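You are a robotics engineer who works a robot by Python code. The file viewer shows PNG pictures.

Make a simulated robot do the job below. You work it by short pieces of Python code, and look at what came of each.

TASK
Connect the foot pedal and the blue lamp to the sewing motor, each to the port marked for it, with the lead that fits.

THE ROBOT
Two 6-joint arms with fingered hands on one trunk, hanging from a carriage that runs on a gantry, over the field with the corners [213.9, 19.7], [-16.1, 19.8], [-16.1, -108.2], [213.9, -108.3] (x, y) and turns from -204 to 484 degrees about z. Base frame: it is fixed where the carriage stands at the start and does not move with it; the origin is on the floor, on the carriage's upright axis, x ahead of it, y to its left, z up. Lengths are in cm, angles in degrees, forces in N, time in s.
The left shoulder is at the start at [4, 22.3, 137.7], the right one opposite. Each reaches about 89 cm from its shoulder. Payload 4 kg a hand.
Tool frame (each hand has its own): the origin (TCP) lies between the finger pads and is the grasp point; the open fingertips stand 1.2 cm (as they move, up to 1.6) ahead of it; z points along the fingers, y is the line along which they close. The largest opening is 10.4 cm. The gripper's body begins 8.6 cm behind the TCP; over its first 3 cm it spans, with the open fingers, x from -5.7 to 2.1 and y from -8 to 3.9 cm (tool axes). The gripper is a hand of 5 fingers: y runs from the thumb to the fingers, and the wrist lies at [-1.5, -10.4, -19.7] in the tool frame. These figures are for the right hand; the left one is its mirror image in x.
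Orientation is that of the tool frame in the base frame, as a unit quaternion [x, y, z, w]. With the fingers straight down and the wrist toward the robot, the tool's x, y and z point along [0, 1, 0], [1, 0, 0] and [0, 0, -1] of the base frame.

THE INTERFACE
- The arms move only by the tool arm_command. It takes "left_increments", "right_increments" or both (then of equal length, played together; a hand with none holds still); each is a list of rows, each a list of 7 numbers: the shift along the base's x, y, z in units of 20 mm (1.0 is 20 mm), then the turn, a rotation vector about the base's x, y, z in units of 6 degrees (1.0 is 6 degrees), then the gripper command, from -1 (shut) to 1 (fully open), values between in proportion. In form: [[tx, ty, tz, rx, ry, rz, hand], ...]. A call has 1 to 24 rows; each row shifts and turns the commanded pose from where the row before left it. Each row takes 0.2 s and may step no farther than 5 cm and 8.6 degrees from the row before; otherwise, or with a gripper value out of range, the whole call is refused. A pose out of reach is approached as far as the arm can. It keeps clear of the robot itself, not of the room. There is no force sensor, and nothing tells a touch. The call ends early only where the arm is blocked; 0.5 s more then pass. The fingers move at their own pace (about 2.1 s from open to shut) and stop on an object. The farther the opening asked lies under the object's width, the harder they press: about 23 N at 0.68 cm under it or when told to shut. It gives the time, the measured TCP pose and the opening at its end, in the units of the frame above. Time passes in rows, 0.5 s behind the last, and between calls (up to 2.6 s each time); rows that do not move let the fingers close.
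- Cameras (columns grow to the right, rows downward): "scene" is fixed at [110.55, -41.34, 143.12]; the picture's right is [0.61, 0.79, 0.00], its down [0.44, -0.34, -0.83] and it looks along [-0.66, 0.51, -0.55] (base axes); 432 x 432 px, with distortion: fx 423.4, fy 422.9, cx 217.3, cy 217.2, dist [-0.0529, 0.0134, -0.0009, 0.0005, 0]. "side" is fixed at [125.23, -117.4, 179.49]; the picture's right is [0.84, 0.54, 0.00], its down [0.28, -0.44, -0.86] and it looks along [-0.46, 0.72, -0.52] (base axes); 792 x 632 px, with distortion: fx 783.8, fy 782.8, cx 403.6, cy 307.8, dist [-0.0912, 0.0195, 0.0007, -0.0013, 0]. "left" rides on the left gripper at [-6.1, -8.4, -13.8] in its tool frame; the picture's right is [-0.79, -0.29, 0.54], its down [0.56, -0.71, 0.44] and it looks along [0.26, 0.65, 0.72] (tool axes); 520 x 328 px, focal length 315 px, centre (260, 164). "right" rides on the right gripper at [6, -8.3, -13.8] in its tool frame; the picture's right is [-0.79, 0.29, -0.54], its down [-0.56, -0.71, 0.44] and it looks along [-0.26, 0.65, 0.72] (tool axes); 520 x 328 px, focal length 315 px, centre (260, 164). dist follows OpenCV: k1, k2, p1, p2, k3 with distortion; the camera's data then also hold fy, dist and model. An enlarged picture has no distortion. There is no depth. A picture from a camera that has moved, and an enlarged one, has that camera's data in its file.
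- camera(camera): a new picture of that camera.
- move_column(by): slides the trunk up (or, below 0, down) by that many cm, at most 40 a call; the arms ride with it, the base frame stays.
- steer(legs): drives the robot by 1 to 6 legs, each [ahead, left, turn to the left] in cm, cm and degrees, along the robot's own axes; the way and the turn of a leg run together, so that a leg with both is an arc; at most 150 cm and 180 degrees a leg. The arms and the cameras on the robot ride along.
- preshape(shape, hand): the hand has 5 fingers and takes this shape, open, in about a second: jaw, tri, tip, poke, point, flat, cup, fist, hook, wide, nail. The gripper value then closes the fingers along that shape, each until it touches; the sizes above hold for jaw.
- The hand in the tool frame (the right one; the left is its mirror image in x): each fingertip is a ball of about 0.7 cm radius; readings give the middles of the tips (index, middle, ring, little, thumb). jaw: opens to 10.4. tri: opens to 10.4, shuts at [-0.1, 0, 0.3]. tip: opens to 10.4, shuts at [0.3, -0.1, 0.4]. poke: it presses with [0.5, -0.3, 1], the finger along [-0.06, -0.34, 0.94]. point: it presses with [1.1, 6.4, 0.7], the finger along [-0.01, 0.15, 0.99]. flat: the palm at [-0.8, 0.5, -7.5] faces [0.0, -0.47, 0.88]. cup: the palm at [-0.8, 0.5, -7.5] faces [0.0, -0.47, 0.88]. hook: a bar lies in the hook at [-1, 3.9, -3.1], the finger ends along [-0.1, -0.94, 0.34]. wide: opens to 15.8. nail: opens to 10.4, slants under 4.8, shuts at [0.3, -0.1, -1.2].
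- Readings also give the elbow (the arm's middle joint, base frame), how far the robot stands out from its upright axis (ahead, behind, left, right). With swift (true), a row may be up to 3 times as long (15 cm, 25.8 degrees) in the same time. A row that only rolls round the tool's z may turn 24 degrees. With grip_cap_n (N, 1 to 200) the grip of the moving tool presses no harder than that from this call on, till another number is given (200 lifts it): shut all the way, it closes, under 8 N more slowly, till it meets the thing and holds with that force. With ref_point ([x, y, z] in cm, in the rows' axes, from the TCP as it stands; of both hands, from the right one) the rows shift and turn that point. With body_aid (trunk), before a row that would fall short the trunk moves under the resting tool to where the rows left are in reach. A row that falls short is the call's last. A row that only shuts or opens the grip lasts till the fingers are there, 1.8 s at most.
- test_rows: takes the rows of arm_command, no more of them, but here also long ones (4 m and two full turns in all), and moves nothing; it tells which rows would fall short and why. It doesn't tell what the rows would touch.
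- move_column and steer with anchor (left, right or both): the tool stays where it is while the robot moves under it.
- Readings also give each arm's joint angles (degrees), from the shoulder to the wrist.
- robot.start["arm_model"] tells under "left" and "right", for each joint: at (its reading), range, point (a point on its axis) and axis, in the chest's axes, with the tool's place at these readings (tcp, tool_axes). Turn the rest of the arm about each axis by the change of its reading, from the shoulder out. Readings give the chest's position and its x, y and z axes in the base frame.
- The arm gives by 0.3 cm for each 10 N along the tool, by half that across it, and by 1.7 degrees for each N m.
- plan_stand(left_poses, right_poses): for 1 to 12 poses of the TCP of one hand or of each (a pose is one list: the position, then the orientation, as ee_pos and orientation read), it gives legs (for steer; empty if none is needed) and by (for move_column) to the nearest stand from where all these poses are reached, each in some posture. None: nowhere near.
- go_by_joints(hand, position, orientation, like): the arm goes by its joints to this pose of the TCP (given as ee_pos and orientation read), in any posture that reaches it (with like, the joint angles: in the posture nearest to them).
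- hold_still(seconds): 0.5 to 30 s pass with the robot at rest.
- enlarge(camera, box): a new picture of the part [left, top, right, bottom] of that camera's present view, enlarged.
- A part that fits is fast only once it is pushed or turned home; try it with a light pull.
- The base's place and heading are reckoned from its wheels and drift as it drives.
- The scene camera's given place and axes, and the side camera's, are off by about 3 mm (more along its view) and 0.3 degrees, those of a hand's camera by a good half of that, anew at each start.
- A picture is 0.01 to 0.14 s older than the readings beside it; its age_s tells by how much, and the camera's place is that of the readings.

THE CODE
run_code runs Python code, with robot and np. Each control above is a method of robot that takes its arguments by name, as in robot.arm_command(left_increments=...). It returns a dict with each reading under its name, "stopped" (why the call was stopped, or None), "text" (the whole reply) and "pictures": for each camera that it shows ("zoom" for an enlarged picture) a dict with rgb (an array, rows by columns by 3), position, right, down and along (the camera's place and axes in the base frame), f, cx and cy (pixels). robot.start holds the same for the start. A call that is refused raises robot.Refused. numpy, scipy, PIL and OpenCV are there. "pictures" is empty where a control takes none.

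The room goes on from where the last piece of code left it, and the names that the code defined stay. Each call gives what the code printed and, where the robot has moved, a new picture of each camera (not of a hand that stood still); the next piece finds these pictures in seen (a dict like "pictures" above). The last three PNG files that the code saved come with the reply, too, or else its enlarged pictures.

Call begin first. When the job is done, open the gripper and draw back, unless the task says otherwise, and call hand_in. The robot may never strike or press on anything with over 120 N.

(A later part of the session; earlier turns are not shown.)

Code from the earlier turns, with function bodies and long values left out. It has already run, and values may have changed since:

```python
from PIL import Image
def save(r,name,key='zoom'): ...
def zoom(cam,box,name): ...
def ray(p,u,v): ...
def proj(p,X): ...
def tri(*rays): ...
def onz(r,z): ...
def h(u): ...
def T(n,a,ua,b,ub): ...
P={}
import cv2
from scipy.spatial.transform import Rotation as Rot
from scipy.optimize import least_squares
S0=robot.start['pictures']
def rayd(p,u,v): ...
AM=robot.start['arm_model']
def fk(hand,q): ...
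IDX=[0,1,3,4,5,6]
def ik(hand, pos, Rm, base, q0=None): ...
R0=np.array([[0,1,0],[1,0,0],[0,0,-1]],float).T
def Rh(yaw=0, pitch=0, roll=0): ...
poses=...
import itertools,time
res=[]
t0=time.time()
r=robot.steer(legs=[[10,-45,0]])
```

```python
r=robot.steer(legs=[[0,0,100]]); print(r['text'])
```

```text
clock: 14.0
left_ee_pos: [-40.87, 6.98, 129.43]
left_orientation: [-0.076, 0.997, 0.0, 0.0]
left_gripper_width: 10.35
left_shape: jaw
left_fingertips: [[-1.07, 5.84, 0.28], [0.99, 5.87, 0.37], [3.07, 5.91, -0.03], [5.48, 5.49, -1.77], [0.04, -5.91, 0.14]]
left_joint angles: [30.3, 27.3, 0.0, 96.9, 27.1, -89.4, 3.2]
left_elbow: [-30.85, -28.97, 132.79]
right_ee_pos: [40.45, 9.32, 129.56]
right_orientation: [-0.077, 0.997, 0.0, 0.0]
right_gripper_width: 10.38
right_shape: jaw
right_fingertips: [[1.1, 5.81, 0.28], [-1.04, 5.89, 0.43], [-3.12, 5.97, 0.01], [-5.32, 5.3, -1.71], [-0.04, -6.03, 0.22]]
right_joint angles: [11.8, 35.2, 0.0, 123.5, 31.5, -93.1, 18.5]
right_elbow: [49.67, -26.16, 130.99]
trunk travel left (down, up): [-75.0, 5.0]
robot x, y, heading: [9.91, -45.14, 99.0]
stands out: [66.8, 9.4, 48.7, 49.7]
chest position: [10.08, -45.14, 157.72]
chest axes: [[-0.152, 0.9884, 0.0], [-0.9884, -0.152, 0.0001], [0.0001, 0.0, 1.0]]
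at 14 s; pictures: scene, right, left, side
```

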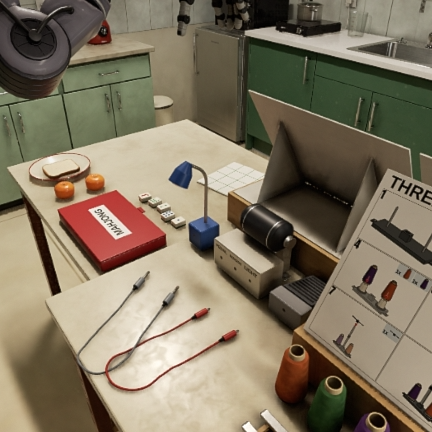

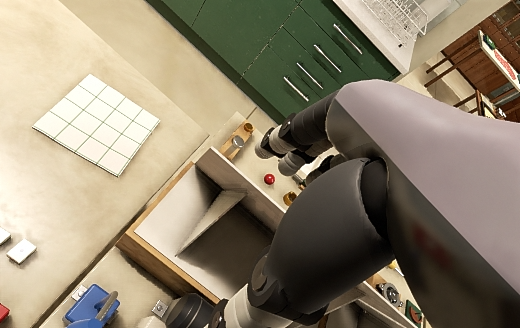

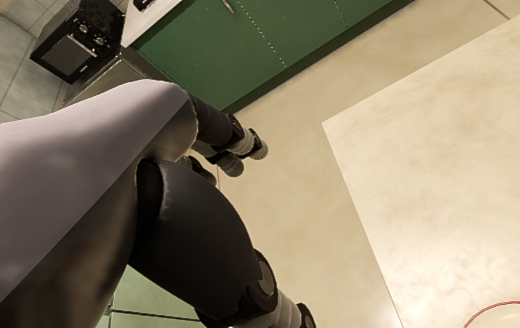

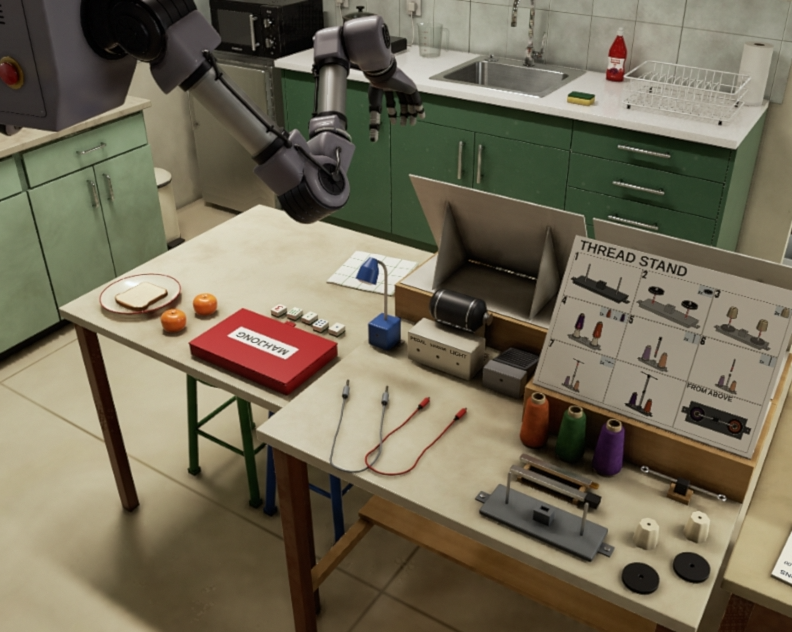

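```python
ST={'r':r}; G={'left':1.0,'right':1.0}
def pose(hand,r=None):
    r=r or ST['r']; return np.array(r[hand+'_ee_pos'],float),Rot.from_quat(r[hand+'_orientation']).as_matrix()
def mkrows(dp,rv,g,step=2.5,rstep=6,nmin=1):
    n=max(nmin,int(np.ceil(np.linalg.norm(dp)/step-1e-9)),int(np.ceil(np.linalg.norm(rv)/rstep-1e-9)))
    return [list(map(float,np.r_[np.array(dp)/n/2,np.array(rv)/n/6,g]))]*n
def play(hand,rows,**kw):
    for i in range(0,len(rows),24):
        r=robot.arm_command(**{hand+'_increments':rows[i:i+24]},**kw); ST['r']=r
        if r['stopped']: print('STOPPED',r['stopped']); print(r['text']); break
    return r
def rel(hand,dp=(0,0,0),rv=(0,0,0),g=None,step=2.5,rstep=6,nmin=1,**kw):
    if g is not None: G[hand]=g
    return play(hand,mkrows(dp,rv,G[hand],step,rstep,nmin),**kw)
def delta(hand,p,R):
    p0,R0_=pose(hand)
    return (np.zeros(3) if p is None else np.array(p)-p0),(np.zeros(3) if R is None else np.degrees(Rot.from_matrix(R@R0_.T).as_rotvec()))
def go(hand,p=None,R=None,g=None,step=2.5,rstep=6,**kw):
    dp,rv=delta(hand,p,R); r=rel(hand,dp,rv,g,step,rstep,**kw)
    dp,rv=delta(hand,p,R); print(hand,'at',r[hand+'_ee_pos'],'err',dp,rv,'w',r[hand+'_gripper_width']); return r
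def test(hand,p,R):
    dp,rv=delta(hand,p,R); t=robot.test_rows(**{hand+'_increments':mkrows(dp,rv,G[hand],5,8)[:24]}); print(t['text'])
def base():
    r=ST['r']; c=r['chest position']; a=r['chest axes'][0]; return (c[0],c[1],np.degrees(np.arctan2(a[1],a[0])),c[2])
test('right',[55,-10,125],Rh(0,8,0))
```

```text
right hand would fall short: row 10, 11, 12, 13 (row 10: the arm can't take that pose from this posture; short by 1.1 cm and 4.0 degrees; the last pose is in reach with the trunk moved by -40.0 cm; with body_aid the robot looks for a place from which the rows are in reach)
right fingertips at the last pose, as now bent (base frame): [[60.8, -9.0, 124.8], [60.9, -11.0, 124.4], [60.9, -13.2, 124.5], [60.3, -15.7, 125.9], [49.0, -10.1, 124.8]]
at 14 s; pictures: scene, side
```

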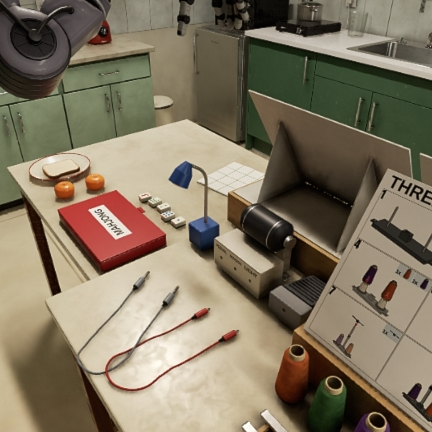

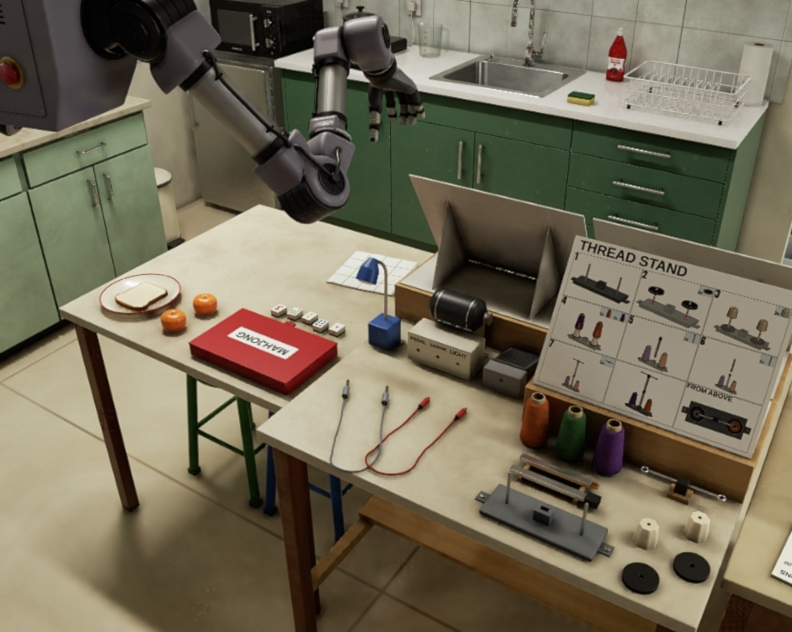

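```python
def chk(hand,p,R,n=6,b=None):
    p0,R0_=pose(hand); q=ST['r'][hand+'_joint angles']; rv=Rot.from_matrix(R@R0_.T).as_rotvec()
    for s in np.linspace(0,1,n+1)[1:]:
        q,e,pts,m=ik(hand,p0+(np.array(p)-p0)*s,Rot.from_rotvec(rv*s).as_matrix()@R0_,b or base(),q)
        print('  ',round(s,2),q.round(0),round(e,2),'elbow',pts[3].round(0),'wrist',pts[5].round(0),round(m))
chk('right',[57,-10,115],Rh(0,15,0))
dp,rv=delta('right',[57,-10,115],Rh(0,15,0)); t=robot.test_rows(right_increments=mkrows(dp,rv,1,5,8)); print(t['text'])
```

```text
0.17 [ -1.  42.   0. 129.  24. -86.  40.] 0.0 elbow [ 54. -32. 132.] wrist [ 44.  -5. 146.] 15
   0.33 [-13.  47.   0. 131.  14. -82.  62.] 0.0 elbow [ 57. -36. 134.] wrist [ 44.  -9. 144.] 13
   0.5 [-23.  49.   0. 132.   6. -82.  83.] 0.0 elbow [ 58. -40. 136.] wrist [ 44. -12. 141.] 12
   0.67 [-30.  49.   0. 131.   0. -85. 101.] 0.0 elbow [ 59. -42. 137.] wrist [ 45. -14. 138.] 13
   0.83 [-35.  49.   0. 129.  -2. -89. 118.] 0.0 elbow [ 59. -44. 137.] wrist [ 45. -16. 136.] 15
   1.0 [-39.  50.   0. 127.   0. -92. 135.] 0.0 elbow [ 59. -45. 138.] wrist [ 47. -17. 134.] 17
every row is in reach
right fingertips at the last pose, as now bent (base frame): [[62.7, -9.0, 115.0], [62.8, -11.0, 114.3], [62.8, -13.1, 114.2], [62.2, -15.8, 115.2], [50.9, -10.1, 114.8]]
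at 14 s; pictures: scene, side
```

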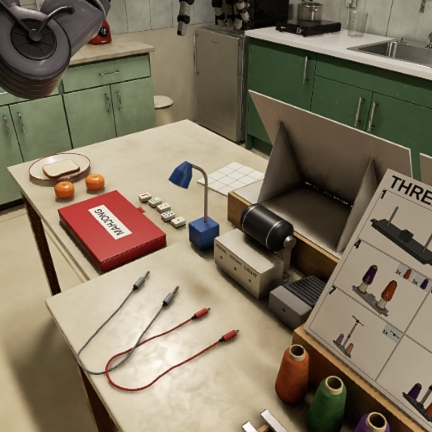

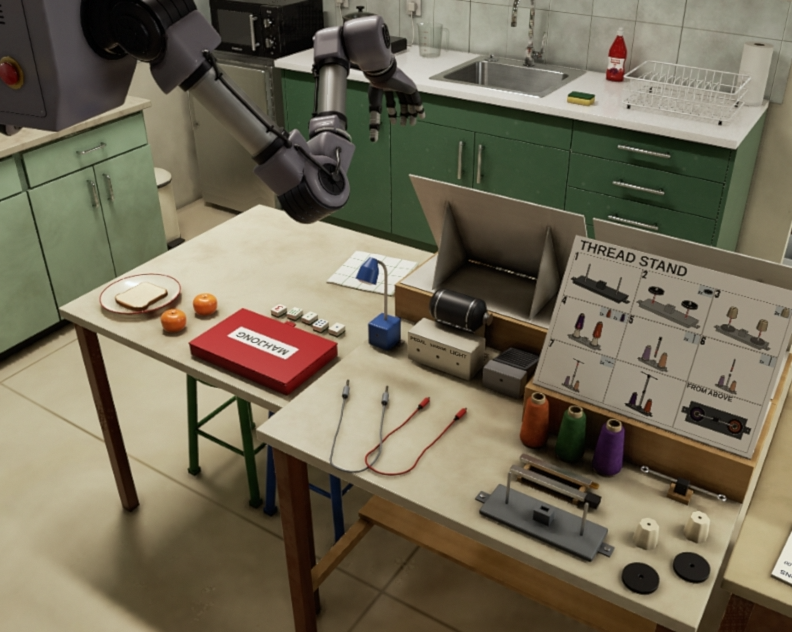

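```python
go('right',[57,-10,115],Rh(0,15,0))
ST['r']=robot.preshape(shape='tri',hand='right')
r=robot.move_column(by=-23); ST['r']=r; print(r['text'])
```

```text
right at [57.01, -10.16, 115.05] err [-0.01  0.16 -0.05] [ 0.22 -0.05  0.4 ] w 10.38
clock: 22.2
left_ee_pos: [-40.87, 7.05, 106.63]
left_orientation: [-0.076, 0.997, 0.0, 0.0]
left_gripper_width: 10.35
left_shape: jaw
left_fingertips: [[-1.07, 5.84, 0.28], [0.99, 5.87, 0.37], [3.07, 5.91, -0.03], [5.48, 5.49, -1.77], [0.04, -5.91, 0.14]]
left_joint angles: [30.2, 27.3, 0.0, 96.8, 27.1, -89.3, 3.1]
left_elbow: [-31.0, -29.24, 109.8]
right_ee_pos: [56.99, -10.18, 92.08]
right_orientation: [0.703, 0.7, 0.091, -0.09]
right_gripper_width: 10.38
right_shape: tri
right_fingertips: [[1.1, 5.81, 0.28], [-1.04, 5.89, 0.43], [-2.6, -0.69, -5.6], [-4.14, -1.08, -6.21], [0.02, -6.05, 0.21]]
right_joint angles: [-38.3, 48.9, 0.0, 126.7, -0.3, -92.6, 134.1]
right_elbow: [58.85, -45.24, 115.16]
trunk travel left (down, up): [-52.0, 28.0]
robot x, y, heading: [9.91, -45.14, 99.0]
stands out: [66.8, 14.9, 48.8, 58.9]
chest position: [10.16, -45.16, 134.74]
chest axes: [[-0.1514, 0.9885, 0.0], [-0.9885, -0.1514, 0.0], [0.0, 0.0, 1.0]]
at 22 s; pictures: scene, right, left, side
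```

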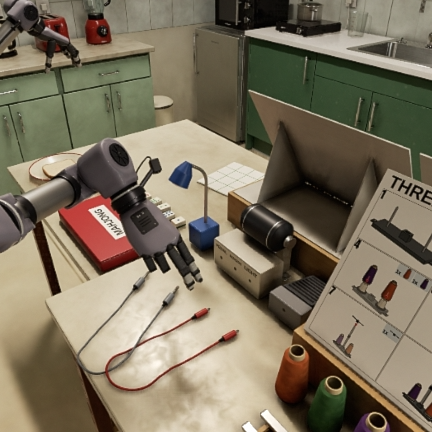

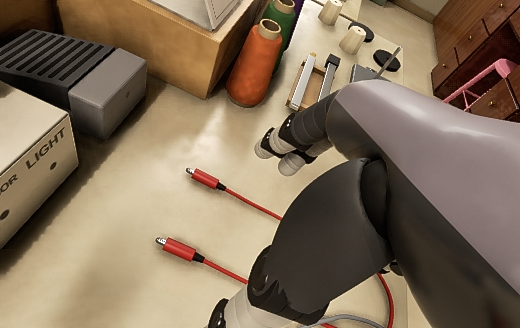

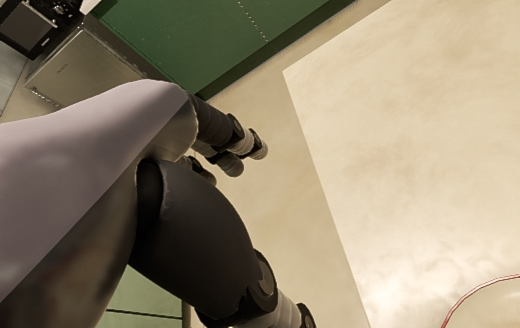

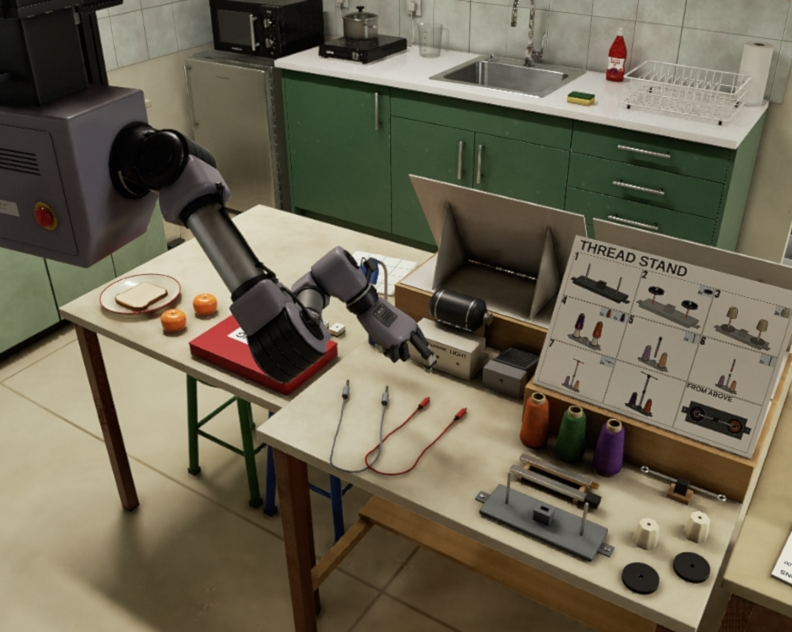

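```python
from PIL import ImageDraw
SZ={'right':(520,328),'left':(520,328),'scene':(432,432),'side':(792,632)}
def projd(p,X):
    d=np.array(X)-p['position']; x=(d@p['right'])/(d@p['along']); y=(d@p['down'])/(d@p['along'])
    if p.get('dist') is not None:
        k1,k2,p1,p2,k3=p['dist']; r2=x*x+y*y; s=1+k1*r2+k2*r2*r2
        x,y=x*s+2*p1*x*y+p2*(r2+2*x*x),y*s+p1*(r2+2*y*y)+2*p2*x*y
    return np.array([p['cx']+p['f']*x,p['cy']+p.get('fy',p['f'])*y])
def cam(c):
    r=robot.camera(camera=c); return r['pictures'][c]
def zat(c,X,k=6,p=None):
    p=p or (S0[c] if c in('scene','side') else cam(c)); u,v=projd(p,X); W,H=SZ[c]; w,hh=W/k,H/k
    if not(0<=u<W and 0<=v<H): print('outside',c,u,v)
    l=int(round(min(max(u-w/2,0),W-w))); t=int(round(min(max(v-hh/2,0),H-hh)))
    r=robot.enlarge(camera=c,box=[l,t,min(W,l+int(np.ceil(w))),min(H,t+int(np.ceil(hh)))]); z=r['pictures']['zoom']; z['cam']=c
    return z
def sheet(ps,name,cols=2,marks=None,scale=1):
    ims=[]
    for i,p in enumerate(ps):
        im=Image.fromarray(p['rgb'])
        if scale!=1: im=im.resize((int(im.width*scale),int(im.height*scale)),Image.BICUBIC)
        if marks and marks[i] is not None:
            d=ImageDraw.Draw(im)
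            for X in marks[i]:
                u,v=(projd(p,X)+0.5)*scale-0.5; d.line([u-4,v,u+4,v],fill=(0,255,0)); d.line([u,v-4,u,v+4],fill=(0,255,0))
        ims.append(im)
    W=max(i.width for i in ims);H=max(i.height for i in ims); rows=-(-len(ims)//cols)
    S=Image.new('RGB',(W*min(cols,len(ims)),H*rows))
    for i,im in enumerate(ims): S.paste(im,(W*(i%cols),H*(i//cols)))
    S.save(name)
r=rel('right',g=-0.4); print(r['right_fingertips'],r['right_gripper_width'])
pc=cam('right')
V1=[zat('right',X,6,pc) for X in [P['ped'],P['mL'],P['r1front'],P['r2front']]]
sheet(V1,'a.png',marks=[[P['ped']],[P['mL']],[P['r1tip'],P['r1back']],[P['r2tip'],P['r2back']]])
print({k:v for k,v in V1[0].items() if k!='rgb'})
```

```text
[[0.66, 2.22, 0.37], [-1.02, 2.21, 0.41], [-2.6, -0.66, -5.63], [-4.14, -1.08, -6.21], [0.01, -2.27, 0.27]] 2.87
{'position': array([ 48.62,  -7.88, 107.03]), 'right': array([ 0.28, -0.9 ,  0.32]), 'down': array([-0.71, -0.43, -0.56]), 'along': array([ 0.65, -0.07, -0.76]), 'f': 1878.3, 'cx': 1050.2, 'cy': 572.5, 'age_s': 0.043, 'cam': 'right'}
at 24 s; pictures: scene, right, side, a.png
```

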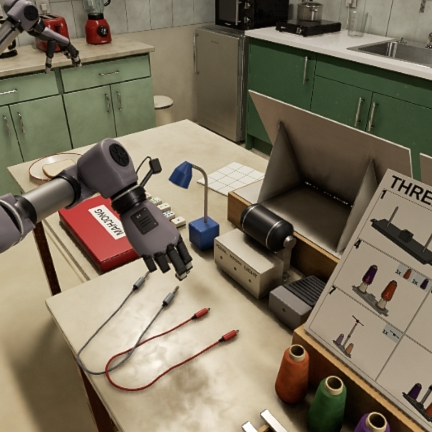

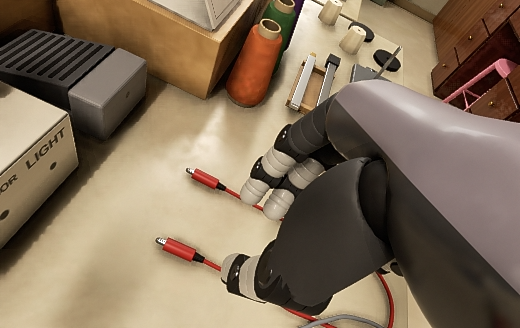

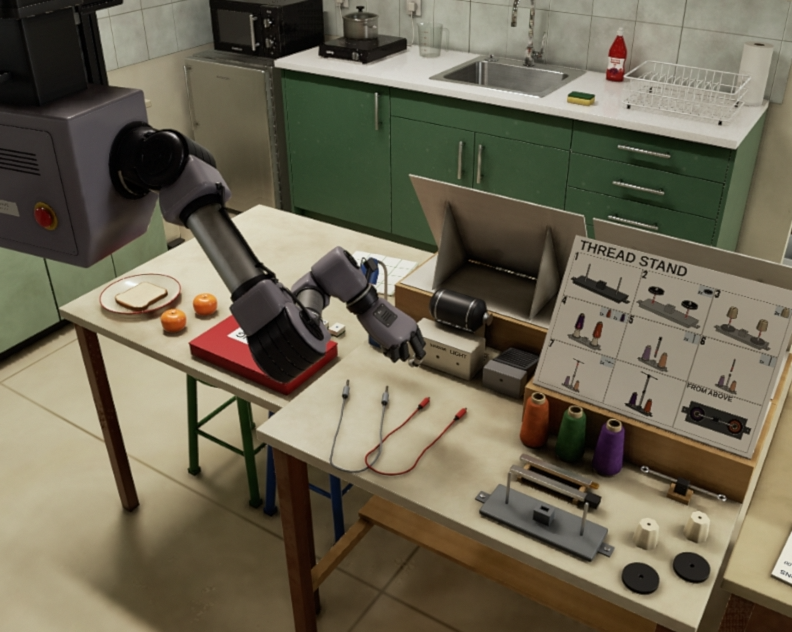

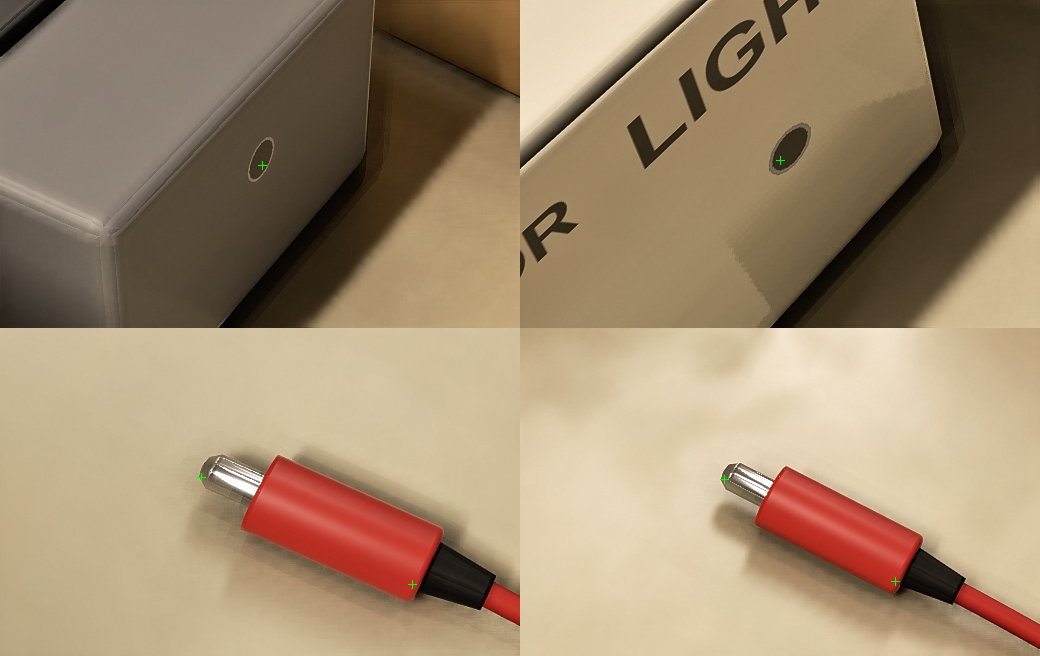

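```python
views=[([68,-6,88],Rh(0,45,10)),([57,-6,88],Rh(0,45,30)),([48,-7,88],Rh(0,45,30)),([41,-8,88],Rh(0,45,0))]
for p,R in views:
    q,e,pts,m=ik('right',p,R,base(),ST['r']['right_joint angles']); print(q.round(0),round(e,2),pts[3].round(0),pts[5].round(0),round(m),'cam',np.array(p)+R@[6,-8.3,-13.8])
OBS=[]
def look(names,k=6,c='right'):
    pc=cam(c); out=[]
    for n in names:
        u,v=projd(pc,P[n])
        if 12<u<508 and 10<v<318:
            z=zat(c,P[n],k,pc); z['name']=n; z['tcp']=pose(c); out.append(z)
    return out
go('right',*views[1])
V2=look(['mP','mS','mL','ped','lamp']); print([z['name'] for z in V2])
sheet(V2,'a.png',marks=[[P[z['name']]] for z in V2])
```

```text
[-45.  56.   0.  98. -15. -48. 172.] 2.47 [ 61. -45. 119.] [ 58. -19. 102.] 0 cam [ 62.26 -11.52 103.23]
[-46.  52.   0. 112.  -5. -45. 172.] 1.87 [ 60. -47. 118.] [ 53. -20. 104.] 0 cam [ 56.81 -11.52 104.27]
[-42.  33.   0. 121. -10. -54. 157.] 0.0 [ 53. -52. 111.] [ 45. -22. 104.] 15 cam [ 47.81 -12.52 104.27]
[-32.  -6.   0. 113. -59. -54. 136.] 0.0 [ 31. -54. 104.] [ 31. -23. 101.] 17 cam [ 32.7  -13.52 102.  ]
right at [56.79, -7.61, 89.39] err [ 0.21  1.61 -1.39] [13.02 13.08 -3.01] w 3.0
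['mP', 'mS', 'mL', 'ped']
at 26 s; pictures: scene, right, side, a.png
```

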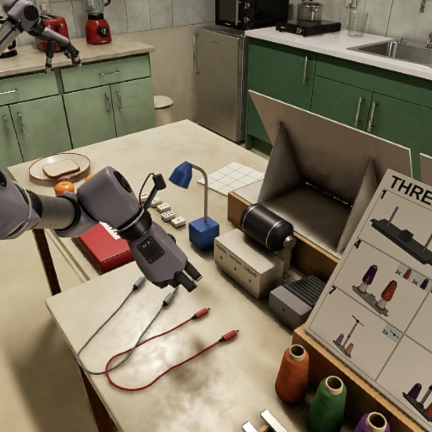

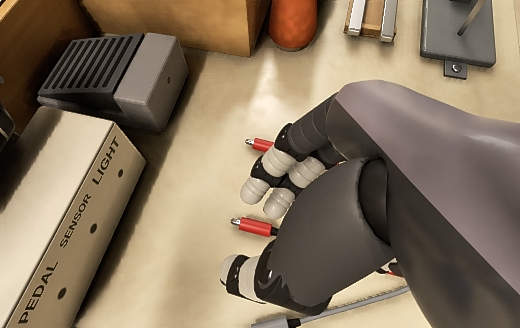

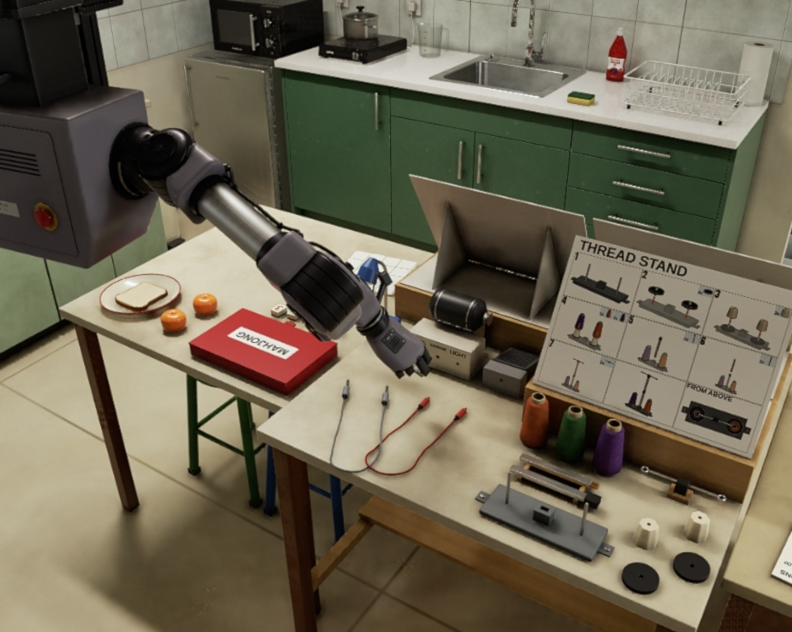

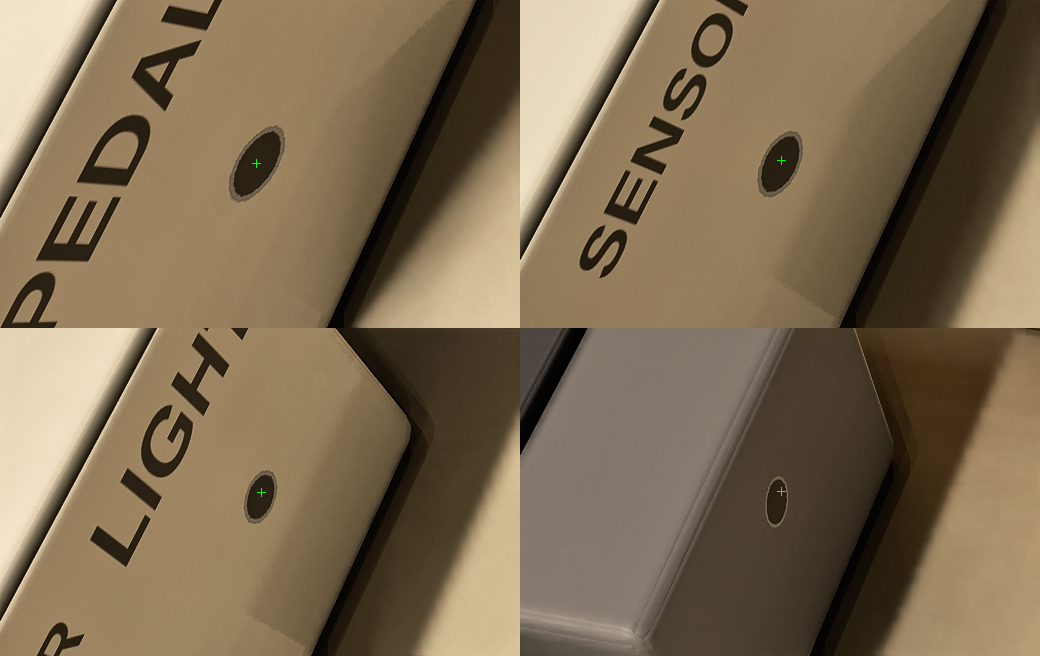

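```python
print(ST['r']['right_joint angles'])
from scipy import ndimage as ndi
def rect(p,C,ax,ay,half=(1,1),res=0.005):
    a=np.arange(-half[0],half[0]+1e-9,res); b=np.arange(-half[1],half[1]+1e-9,res)
    A,B=np.meshgrid(a,b); X=np.array(C)+A[...,None]*np.array(ax)+B[...,None]*np.array(ay)
    d=X-p['position']; z=d@p['along']; u=p['cx']+p['f']*(d@p['right'])/z; v=p['cy']+p['f']*(d@p['down'])/z
    return cv2.remap(np.ascontiguousarray(p['rgb']),u.astype('f4'),v.astype('f4'),cv2.INTER_LINEAR),a,b
def findport(p,C,half=0.9):
    im,a,b=rect(p,C,[1,0,0],[0,0,-1],(half,half),0.01)
    g=cv2.GaussianBlur(im.astype('f4'),(0,0),1.2)
    gx=cv2.Sobel(g,cv2.CV_32F,1,0); gy=cv2.Sobel(g,cv2.CV_32F,0,1)
    th=np.linspace(0,2*np.pi,72,endpoint=False); c,s=np.cos(th),np.sin(th)
    def prof(cx,cy,rr):
        xs=(cx+np.outer(rr,c)).astype('f4'); ys=(cy+np.outer(rr,s)).astype('f4')
        e=cv2.remap(gx,xs,ys,cv2.INTER_LINEAR)*c[None,:,None]+cv2.remap(gy,xs,ys,cv2.INTER_LINEAR)*s[None,:,None]
        return e.mean(1)
    rr=np.arange(22,44,0.5); n=len(a); best=(0,0,0)
    sc=lambda x,y: (prof(x,y,rr)**2).sum()
    for y in range(40,n-40,3):
        for x in range(40,n-40,3):
            v=sc(x,y)
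            if v>best[0]: best=(v,x,y)
    from scipy.optimize import minimize
    o=minimize(lambda x:-sc(*x),best[1:],method='Nelder-Mead',options=dict(xatol=0.05,fatol=1,initial_simplex=np.array(best[1:])+np.array([[0,0],[1.5,0],[0,1.5]])))
    x,y=o.x; pr=prof(x,y,rr).sum(1); rad=rr[np.argmax(pr)]*0.01
    X=np.array(C)+np.array([a[0]+x*0.01,0,-(b[0]+y*0.01)])
    vis=im.copy(); cv2.circle(vis,(int(round(x)),int(round(y))),46,(0,255,0),1)
    return X,2*rad,vis
def ports(V,name='a.png'):
    vs=[]
    for z in V:
        X,d,vis=findport(z,P[z['name']]); z['uv']=proj(z,X); print(z['name'],X,'dia',round(d,3)); vs.append(vis); OBS.append(z)
    Image.fromarray(np.hstack(vs)).save(name)
V1[0]['name']='ped';V1[1]['name']='mL'
ports(V2+V1[:2])
```

```text
[-54.2, 65.8, 0.0, 121.0, 0.6, -61.2, 172.5]
mP [50.35  5.8  81.38] dia 0.75
mS [55.35  5.78 81.41] dia 0.75
mL [60.35  5.77 81.4 ] dia 0.65
ped [70.88  5.38 81.54] dia 0.73
ped [71.07  5.38 81.73] dia 0.73
mL [60.59  5.77 81.49] dia 0.66
at 26 s; pictures: a.png
```

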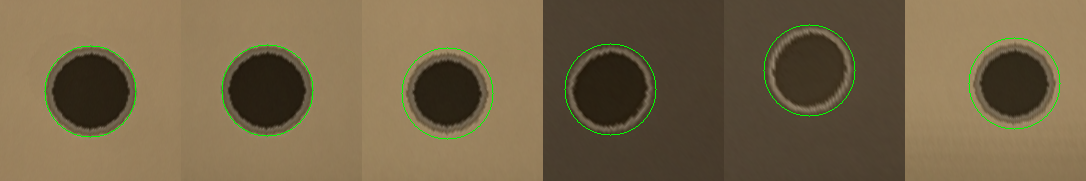

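```python
def feas(hand,p,R,n=4):
    p0,R0_=pose(hand); p=p0 if p is None else np.array(p,float); R=R0_ if R is None else R
    q=ST['r'][hand+'_joint angles']; rv=Rot.from_matrix(R@R0_.T).as_rotvec()
    for s in np.linspace(0,1,n+1)[1:]:
        q,e,pts,m=ik(hand,p0+(p-p0)*s,Rot.from_rotvec(rv*s).as_matrix()@R0_,base(),q)
        if e>0.1: print('infeasible',s,q.round(0),e); return False
    return True
def sgo(hand,p=None,R=None,**kw):
    assert feas(hand,p,R); return go(hand,p,R,**kw)
sgo('right',[50,-8,89],Rh(0,30,15))
V3=look(['mP','mS','mL','ped','lamp']); ports(V3,'a.png')
sgo('right',[42,-9,88],Rh(0,40,0))
V4=look(['mP','mS','mL','ped','lamp']); ports(V4,'b.png')
```

```text
right at [49.86, -7.97, 89.13] err [ 0.14 -0.03 -0.13] [-0.31 -0.23 -0.26] w 3.03
mP [50.66  5.8  81.5 ] dia 0.75
mS [55.68  5.78 81.54] dia 0.75
mL [60.71  5.77 81.54] dia 0.66
ped [71.26  5.38 81.7 ] dia 0.73
right at [42.15, -8.97, 87.95] err [-0.15 -0.03  0.05] [0.39 0.48 0.35] w 3.03
mP [50.57  5.8  81.56] dia 0.74
mS [55.55  5.78 81.59] dia 0.74
mL [60.55  5.77 81.59] dia 0.66
ped [71.01  5.38 81.71] dia 0.73
lamp [39.58  5.81 81.54] dia 0.66
at 28 s; pictures: scene, right, side, a.png, b.png
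```

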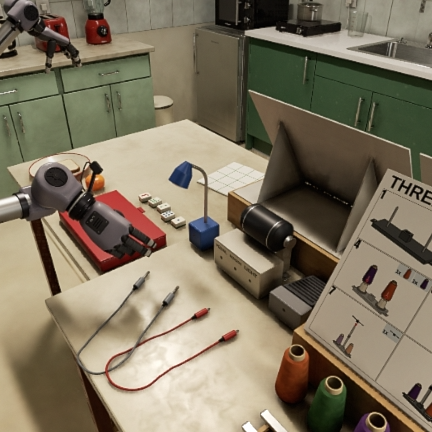

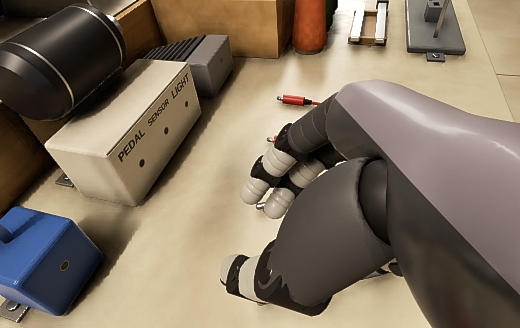

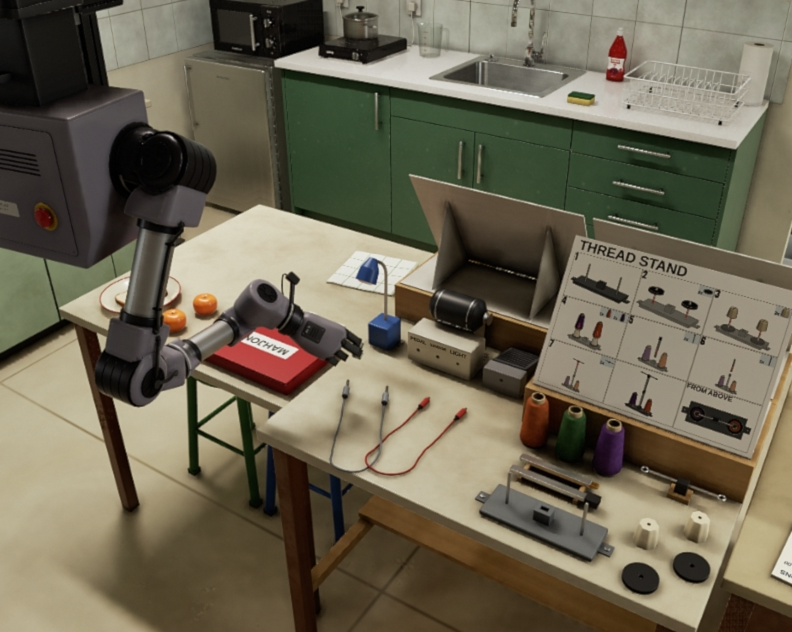

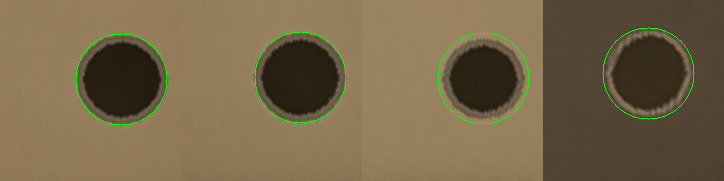

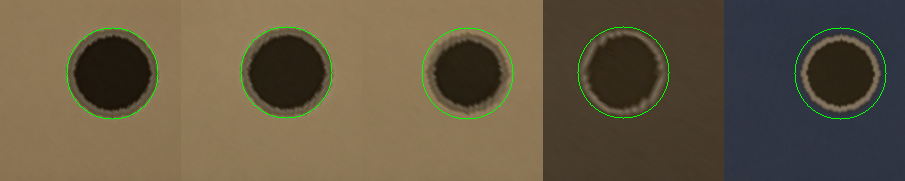

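```python
sgo('right',[52,-10,85],Rh(27,8,0))
pc=cam('right')
zg=zat('right',P['g2front'],3,pc)
sheet([zg],'a.png',scale=2)
def plugrect(p,C,yaw,z,name,half=(4,1.5),res=0.01):
    a=np.array([np.cos(np.radians(yaw)),np.sin(np.radians(yaw)),0]); b=np.array([a[1],-a[0],0])
    im,A,B=rect(p,[C[0],C[1],z],a,b,half,res); Image.fromarray(im).save(name); return a,b
a,b=plugrect(zg,P['g2front'],117.5,78.55,'b.png')
```

```text
right at [51.99, -10.24, 84.78] err [0.01 0.24 0.22] [-0.21 -0.19 -0.31] w 3.03
at 30 s; pictures: scene, right, side, a.png, b.png
```

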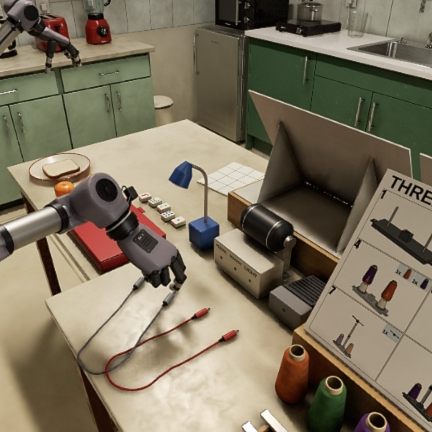

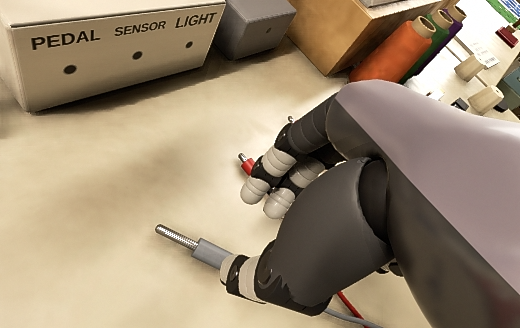

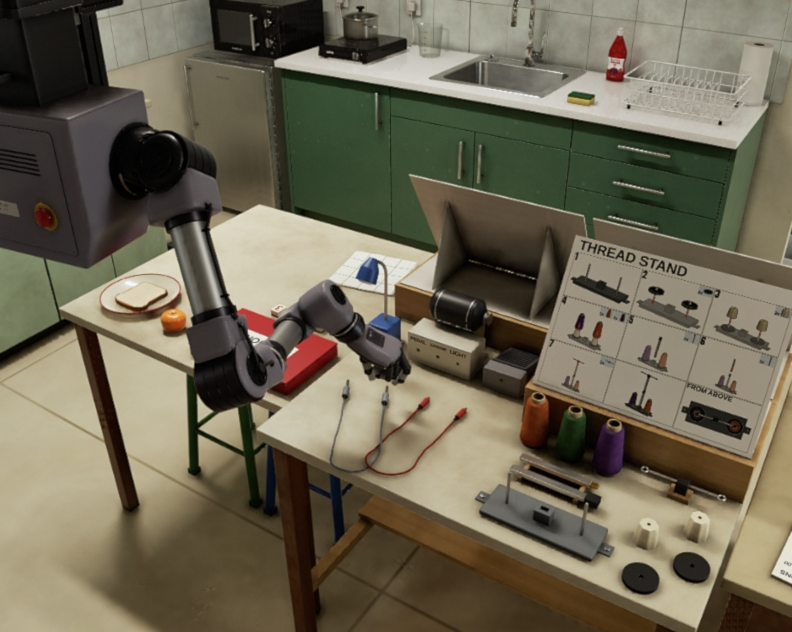

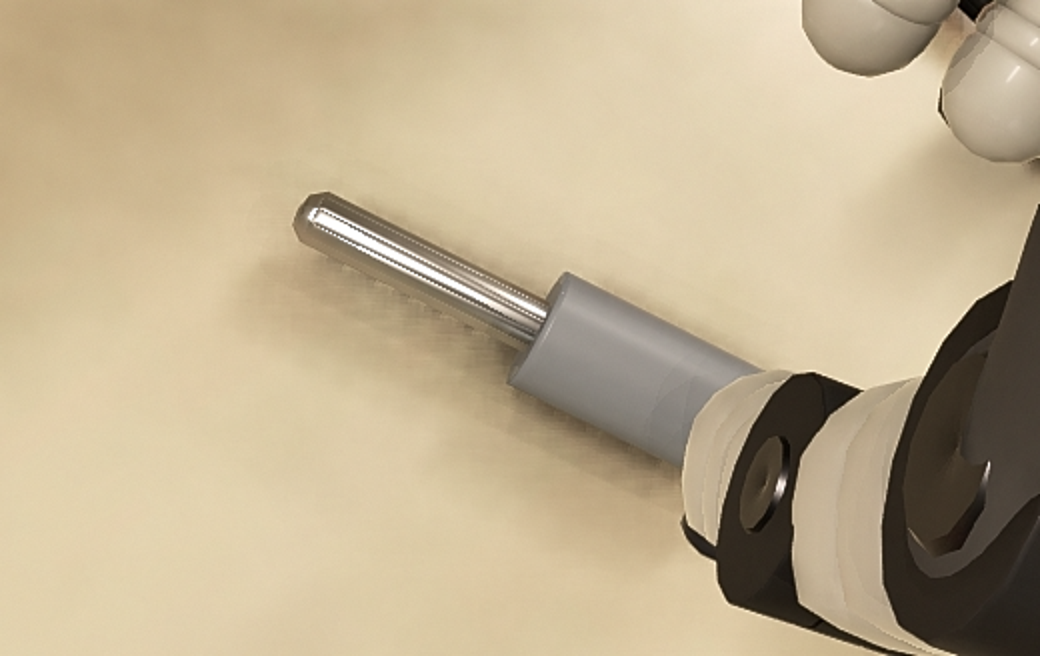

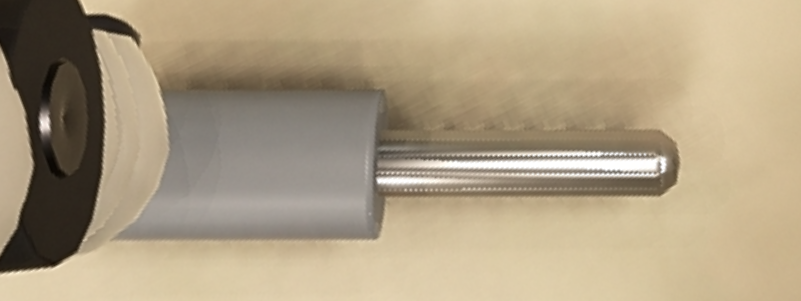

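```python
Fr=np.array([51.465,-8.508,78.6]); a=np.array([np.cos(np.radians(117.5)),np.sin(np.radians(117.5)),0])
gp=Fr-1.8*a; print(gp)
Rg=Rh(27.5,5,0)
sgo('right',[gp[0],gp[1],81.5],Rg,step=1.5)
sgo('right',[gp[0],gp[1],79.7],Rg,step=0.7)
pc=cam('right'); z1=zat('right',gp,3,pc); z2=zat('scene',gp,6); z3=zat('side',gp,6)
sheet([z1],'a.png',scale=2); sheet([z2,z3],'b.png')
plugrect(z1,Fr,117.5,78.6,'c.png')
```

```text
[ 52.3 -10.1  78.6]
right at [52.42, -10.1, 81.47] err [-0.12 -0.    0.03] [-0.07 -0.06  0.33] w 3.03
right at [52.19, -10.08, 79.65] err [ 0.11 -0.02  0.05] [ 0.01 -0.09 -0.34] w 3.03
at 32 s; pictures: scene, right, side, a.png, b.png, c.png
```

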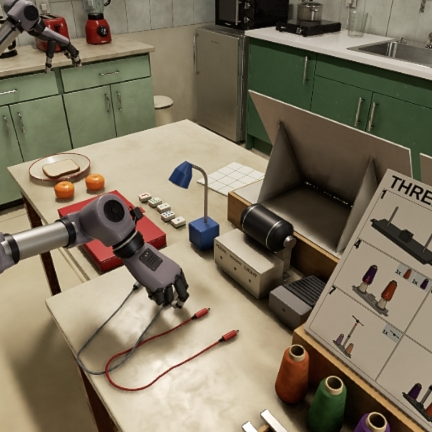

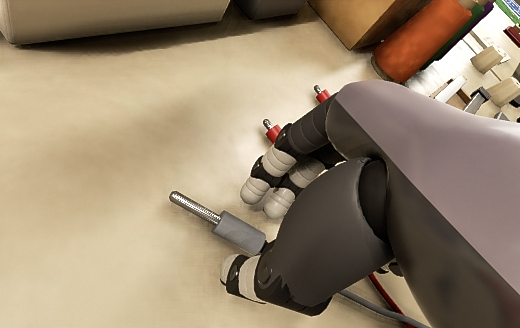

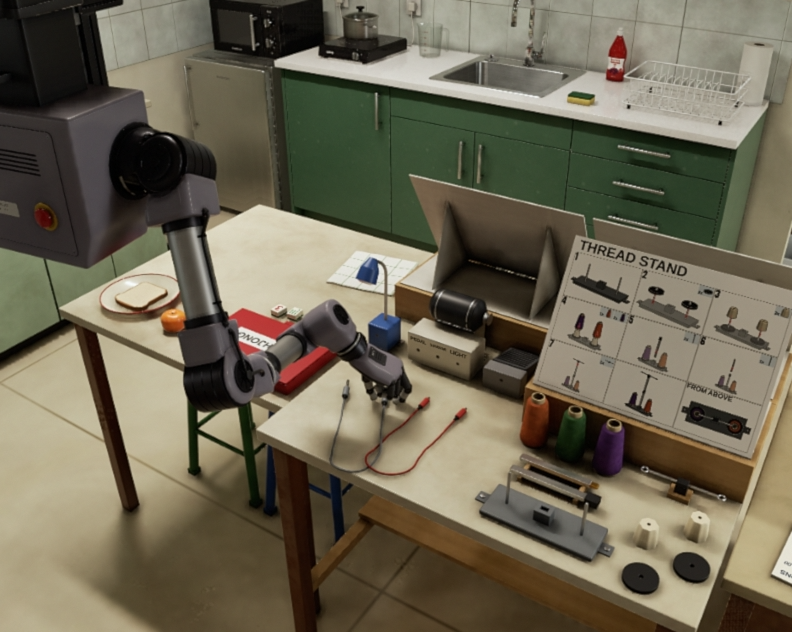

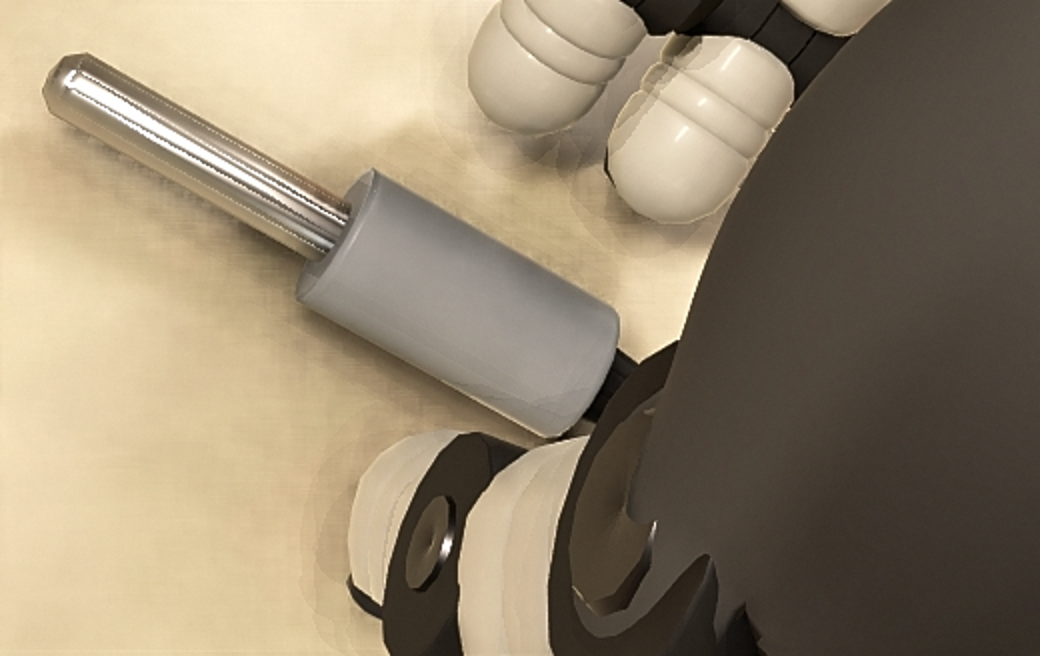

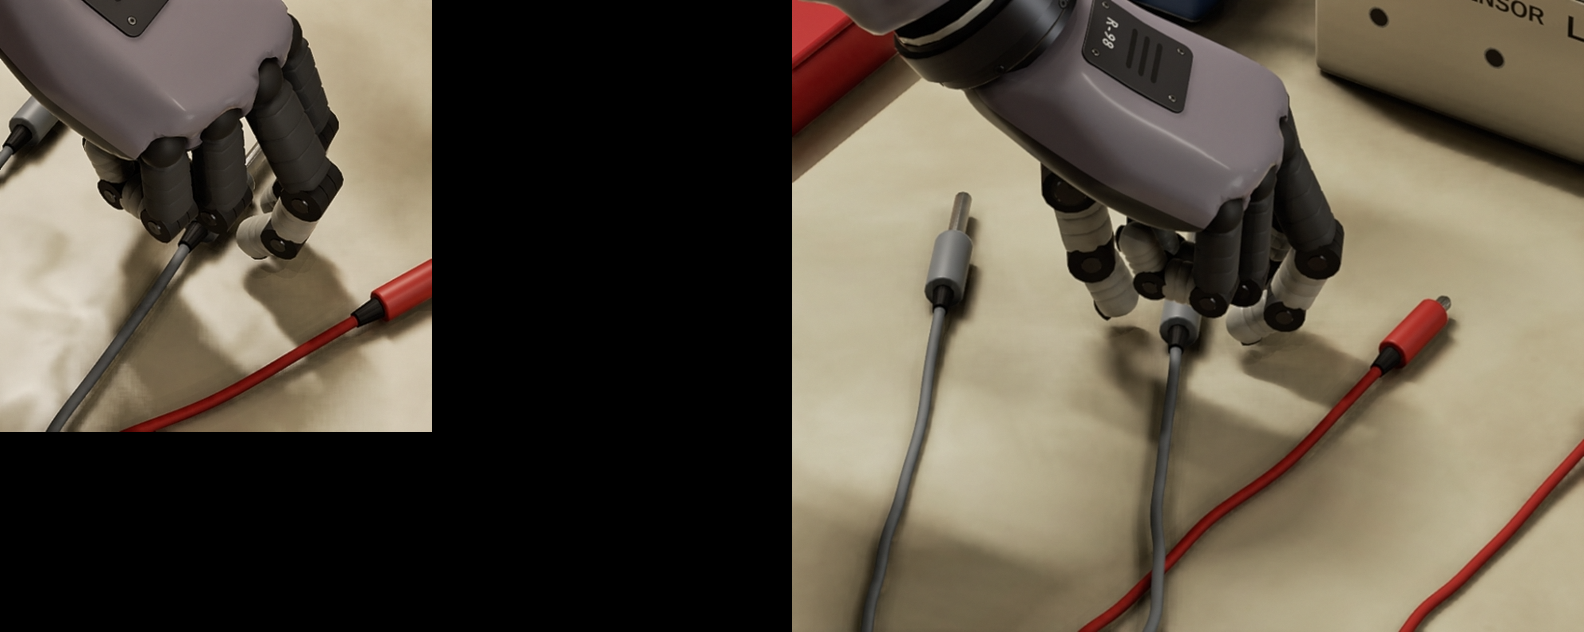

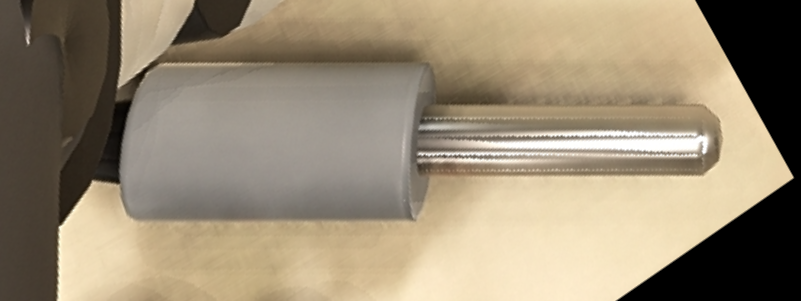

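```python
def tips(hand='right'):
    p,R=pose(hand); return np.array(ST['r'][hand+'_fingertips'])@R.T+p
tp=tips(); print(tp); print([ (proj(z1,t)+.5)*2-.5 for t in tp[[0,1,4]]])
sheet([z1],'a.png',scale=2,marks=[list(tp[[0,1,4]])])
im=Image.open('a.png'); d=ImageDraw.Draw(im)
for t in tp[[0,1,4]]:
    u,v=(proj(z1,t)+.5)*2-.5; rr=0.7/((t-z1['position'])@z1['along'])*z1['f']*2; d.ellipse([u-rr,v-rr,u+rr,v+rr],outline=(0,255,0))
im.save('a.png')
```

```text
[[ 53.83  -8.25  79.31]
 [ 54.7   -9.86  79.15]
 [ 53.   -13.22  84.96]
 [ 53.55 -14.64  85.36]
 [ 50.17 -11.11  79.39]]
[array([542.79,  69.71]), array([686.19, 165.13]), array([463.47, 530.84])]
at 32 s; pictures: a.png
```

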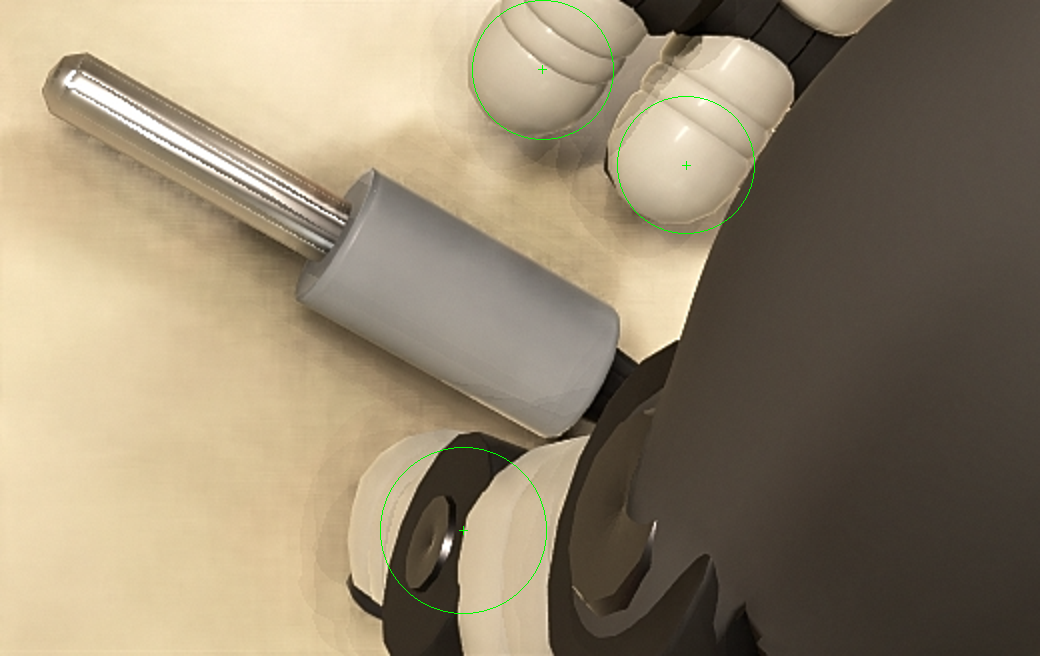

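```python
r=rel('right',a*0.25+np.array([0,0,-0.3]),g=-0.55); print(r['right_ee_pos'],r['right_fingertips'],r['right_gripper_width'])
for i in range(3):
    r=rel('right',[0,0,-0.15]); print(r['right_ee_pos'],r['right_orientation'],r['right_fingertips'],r['right_gripper_width'])
pc=cam('right'); z1=zat('right',gp,3,pc); z3=zat('side',gp,6)
sheet([z1],'a.png',scale=2); sheet([z3],'b.png')
```

```text
[52.09, -9.8, 79.6] [[0.67, 1.92, 0.35], [-1.0, 2.0, 0.33], [-2.66, -0.68, -5.68], [-4.19, -1.04, -6.22], [-0.04, -1.79, 0.28]] 2.58
[52.15, -9.79, 79.42] [0.516, 0.855, 0.021, -0.038] [[0.67, 1.92, 0.35], [-1.0, 1.92, 0.42], [-2.58, -0.73, -5.51], [-4.21, -1.03, -6.06], [-0.06, -1.97, 0.32]] 2.3
[52.19, -9.76, 79.37] [0.516, 0.856, 0.023, -0.037] [[0.67, 1.92, 0.35], [-1.05, 1.84, 0.4], [-2.58, -0.73, -5.51], [-4.21, -1.03, -6.06], [-0.06, -1.97, 0.32]] 2.3
[52.24, -9.57, 79.11] [0.516, 0.856, 0.023, -0.036] [[0.67, 1.92, 0.35], [-0.97, 1.76, 0.28], [-2.58, -0.73, -5.51], [-4.21, -1.03, -6.06], [-0.06, -1.97, 0.32]] 2.34
at 34 s; pictures: scene, right, side, a.png, b.png
```

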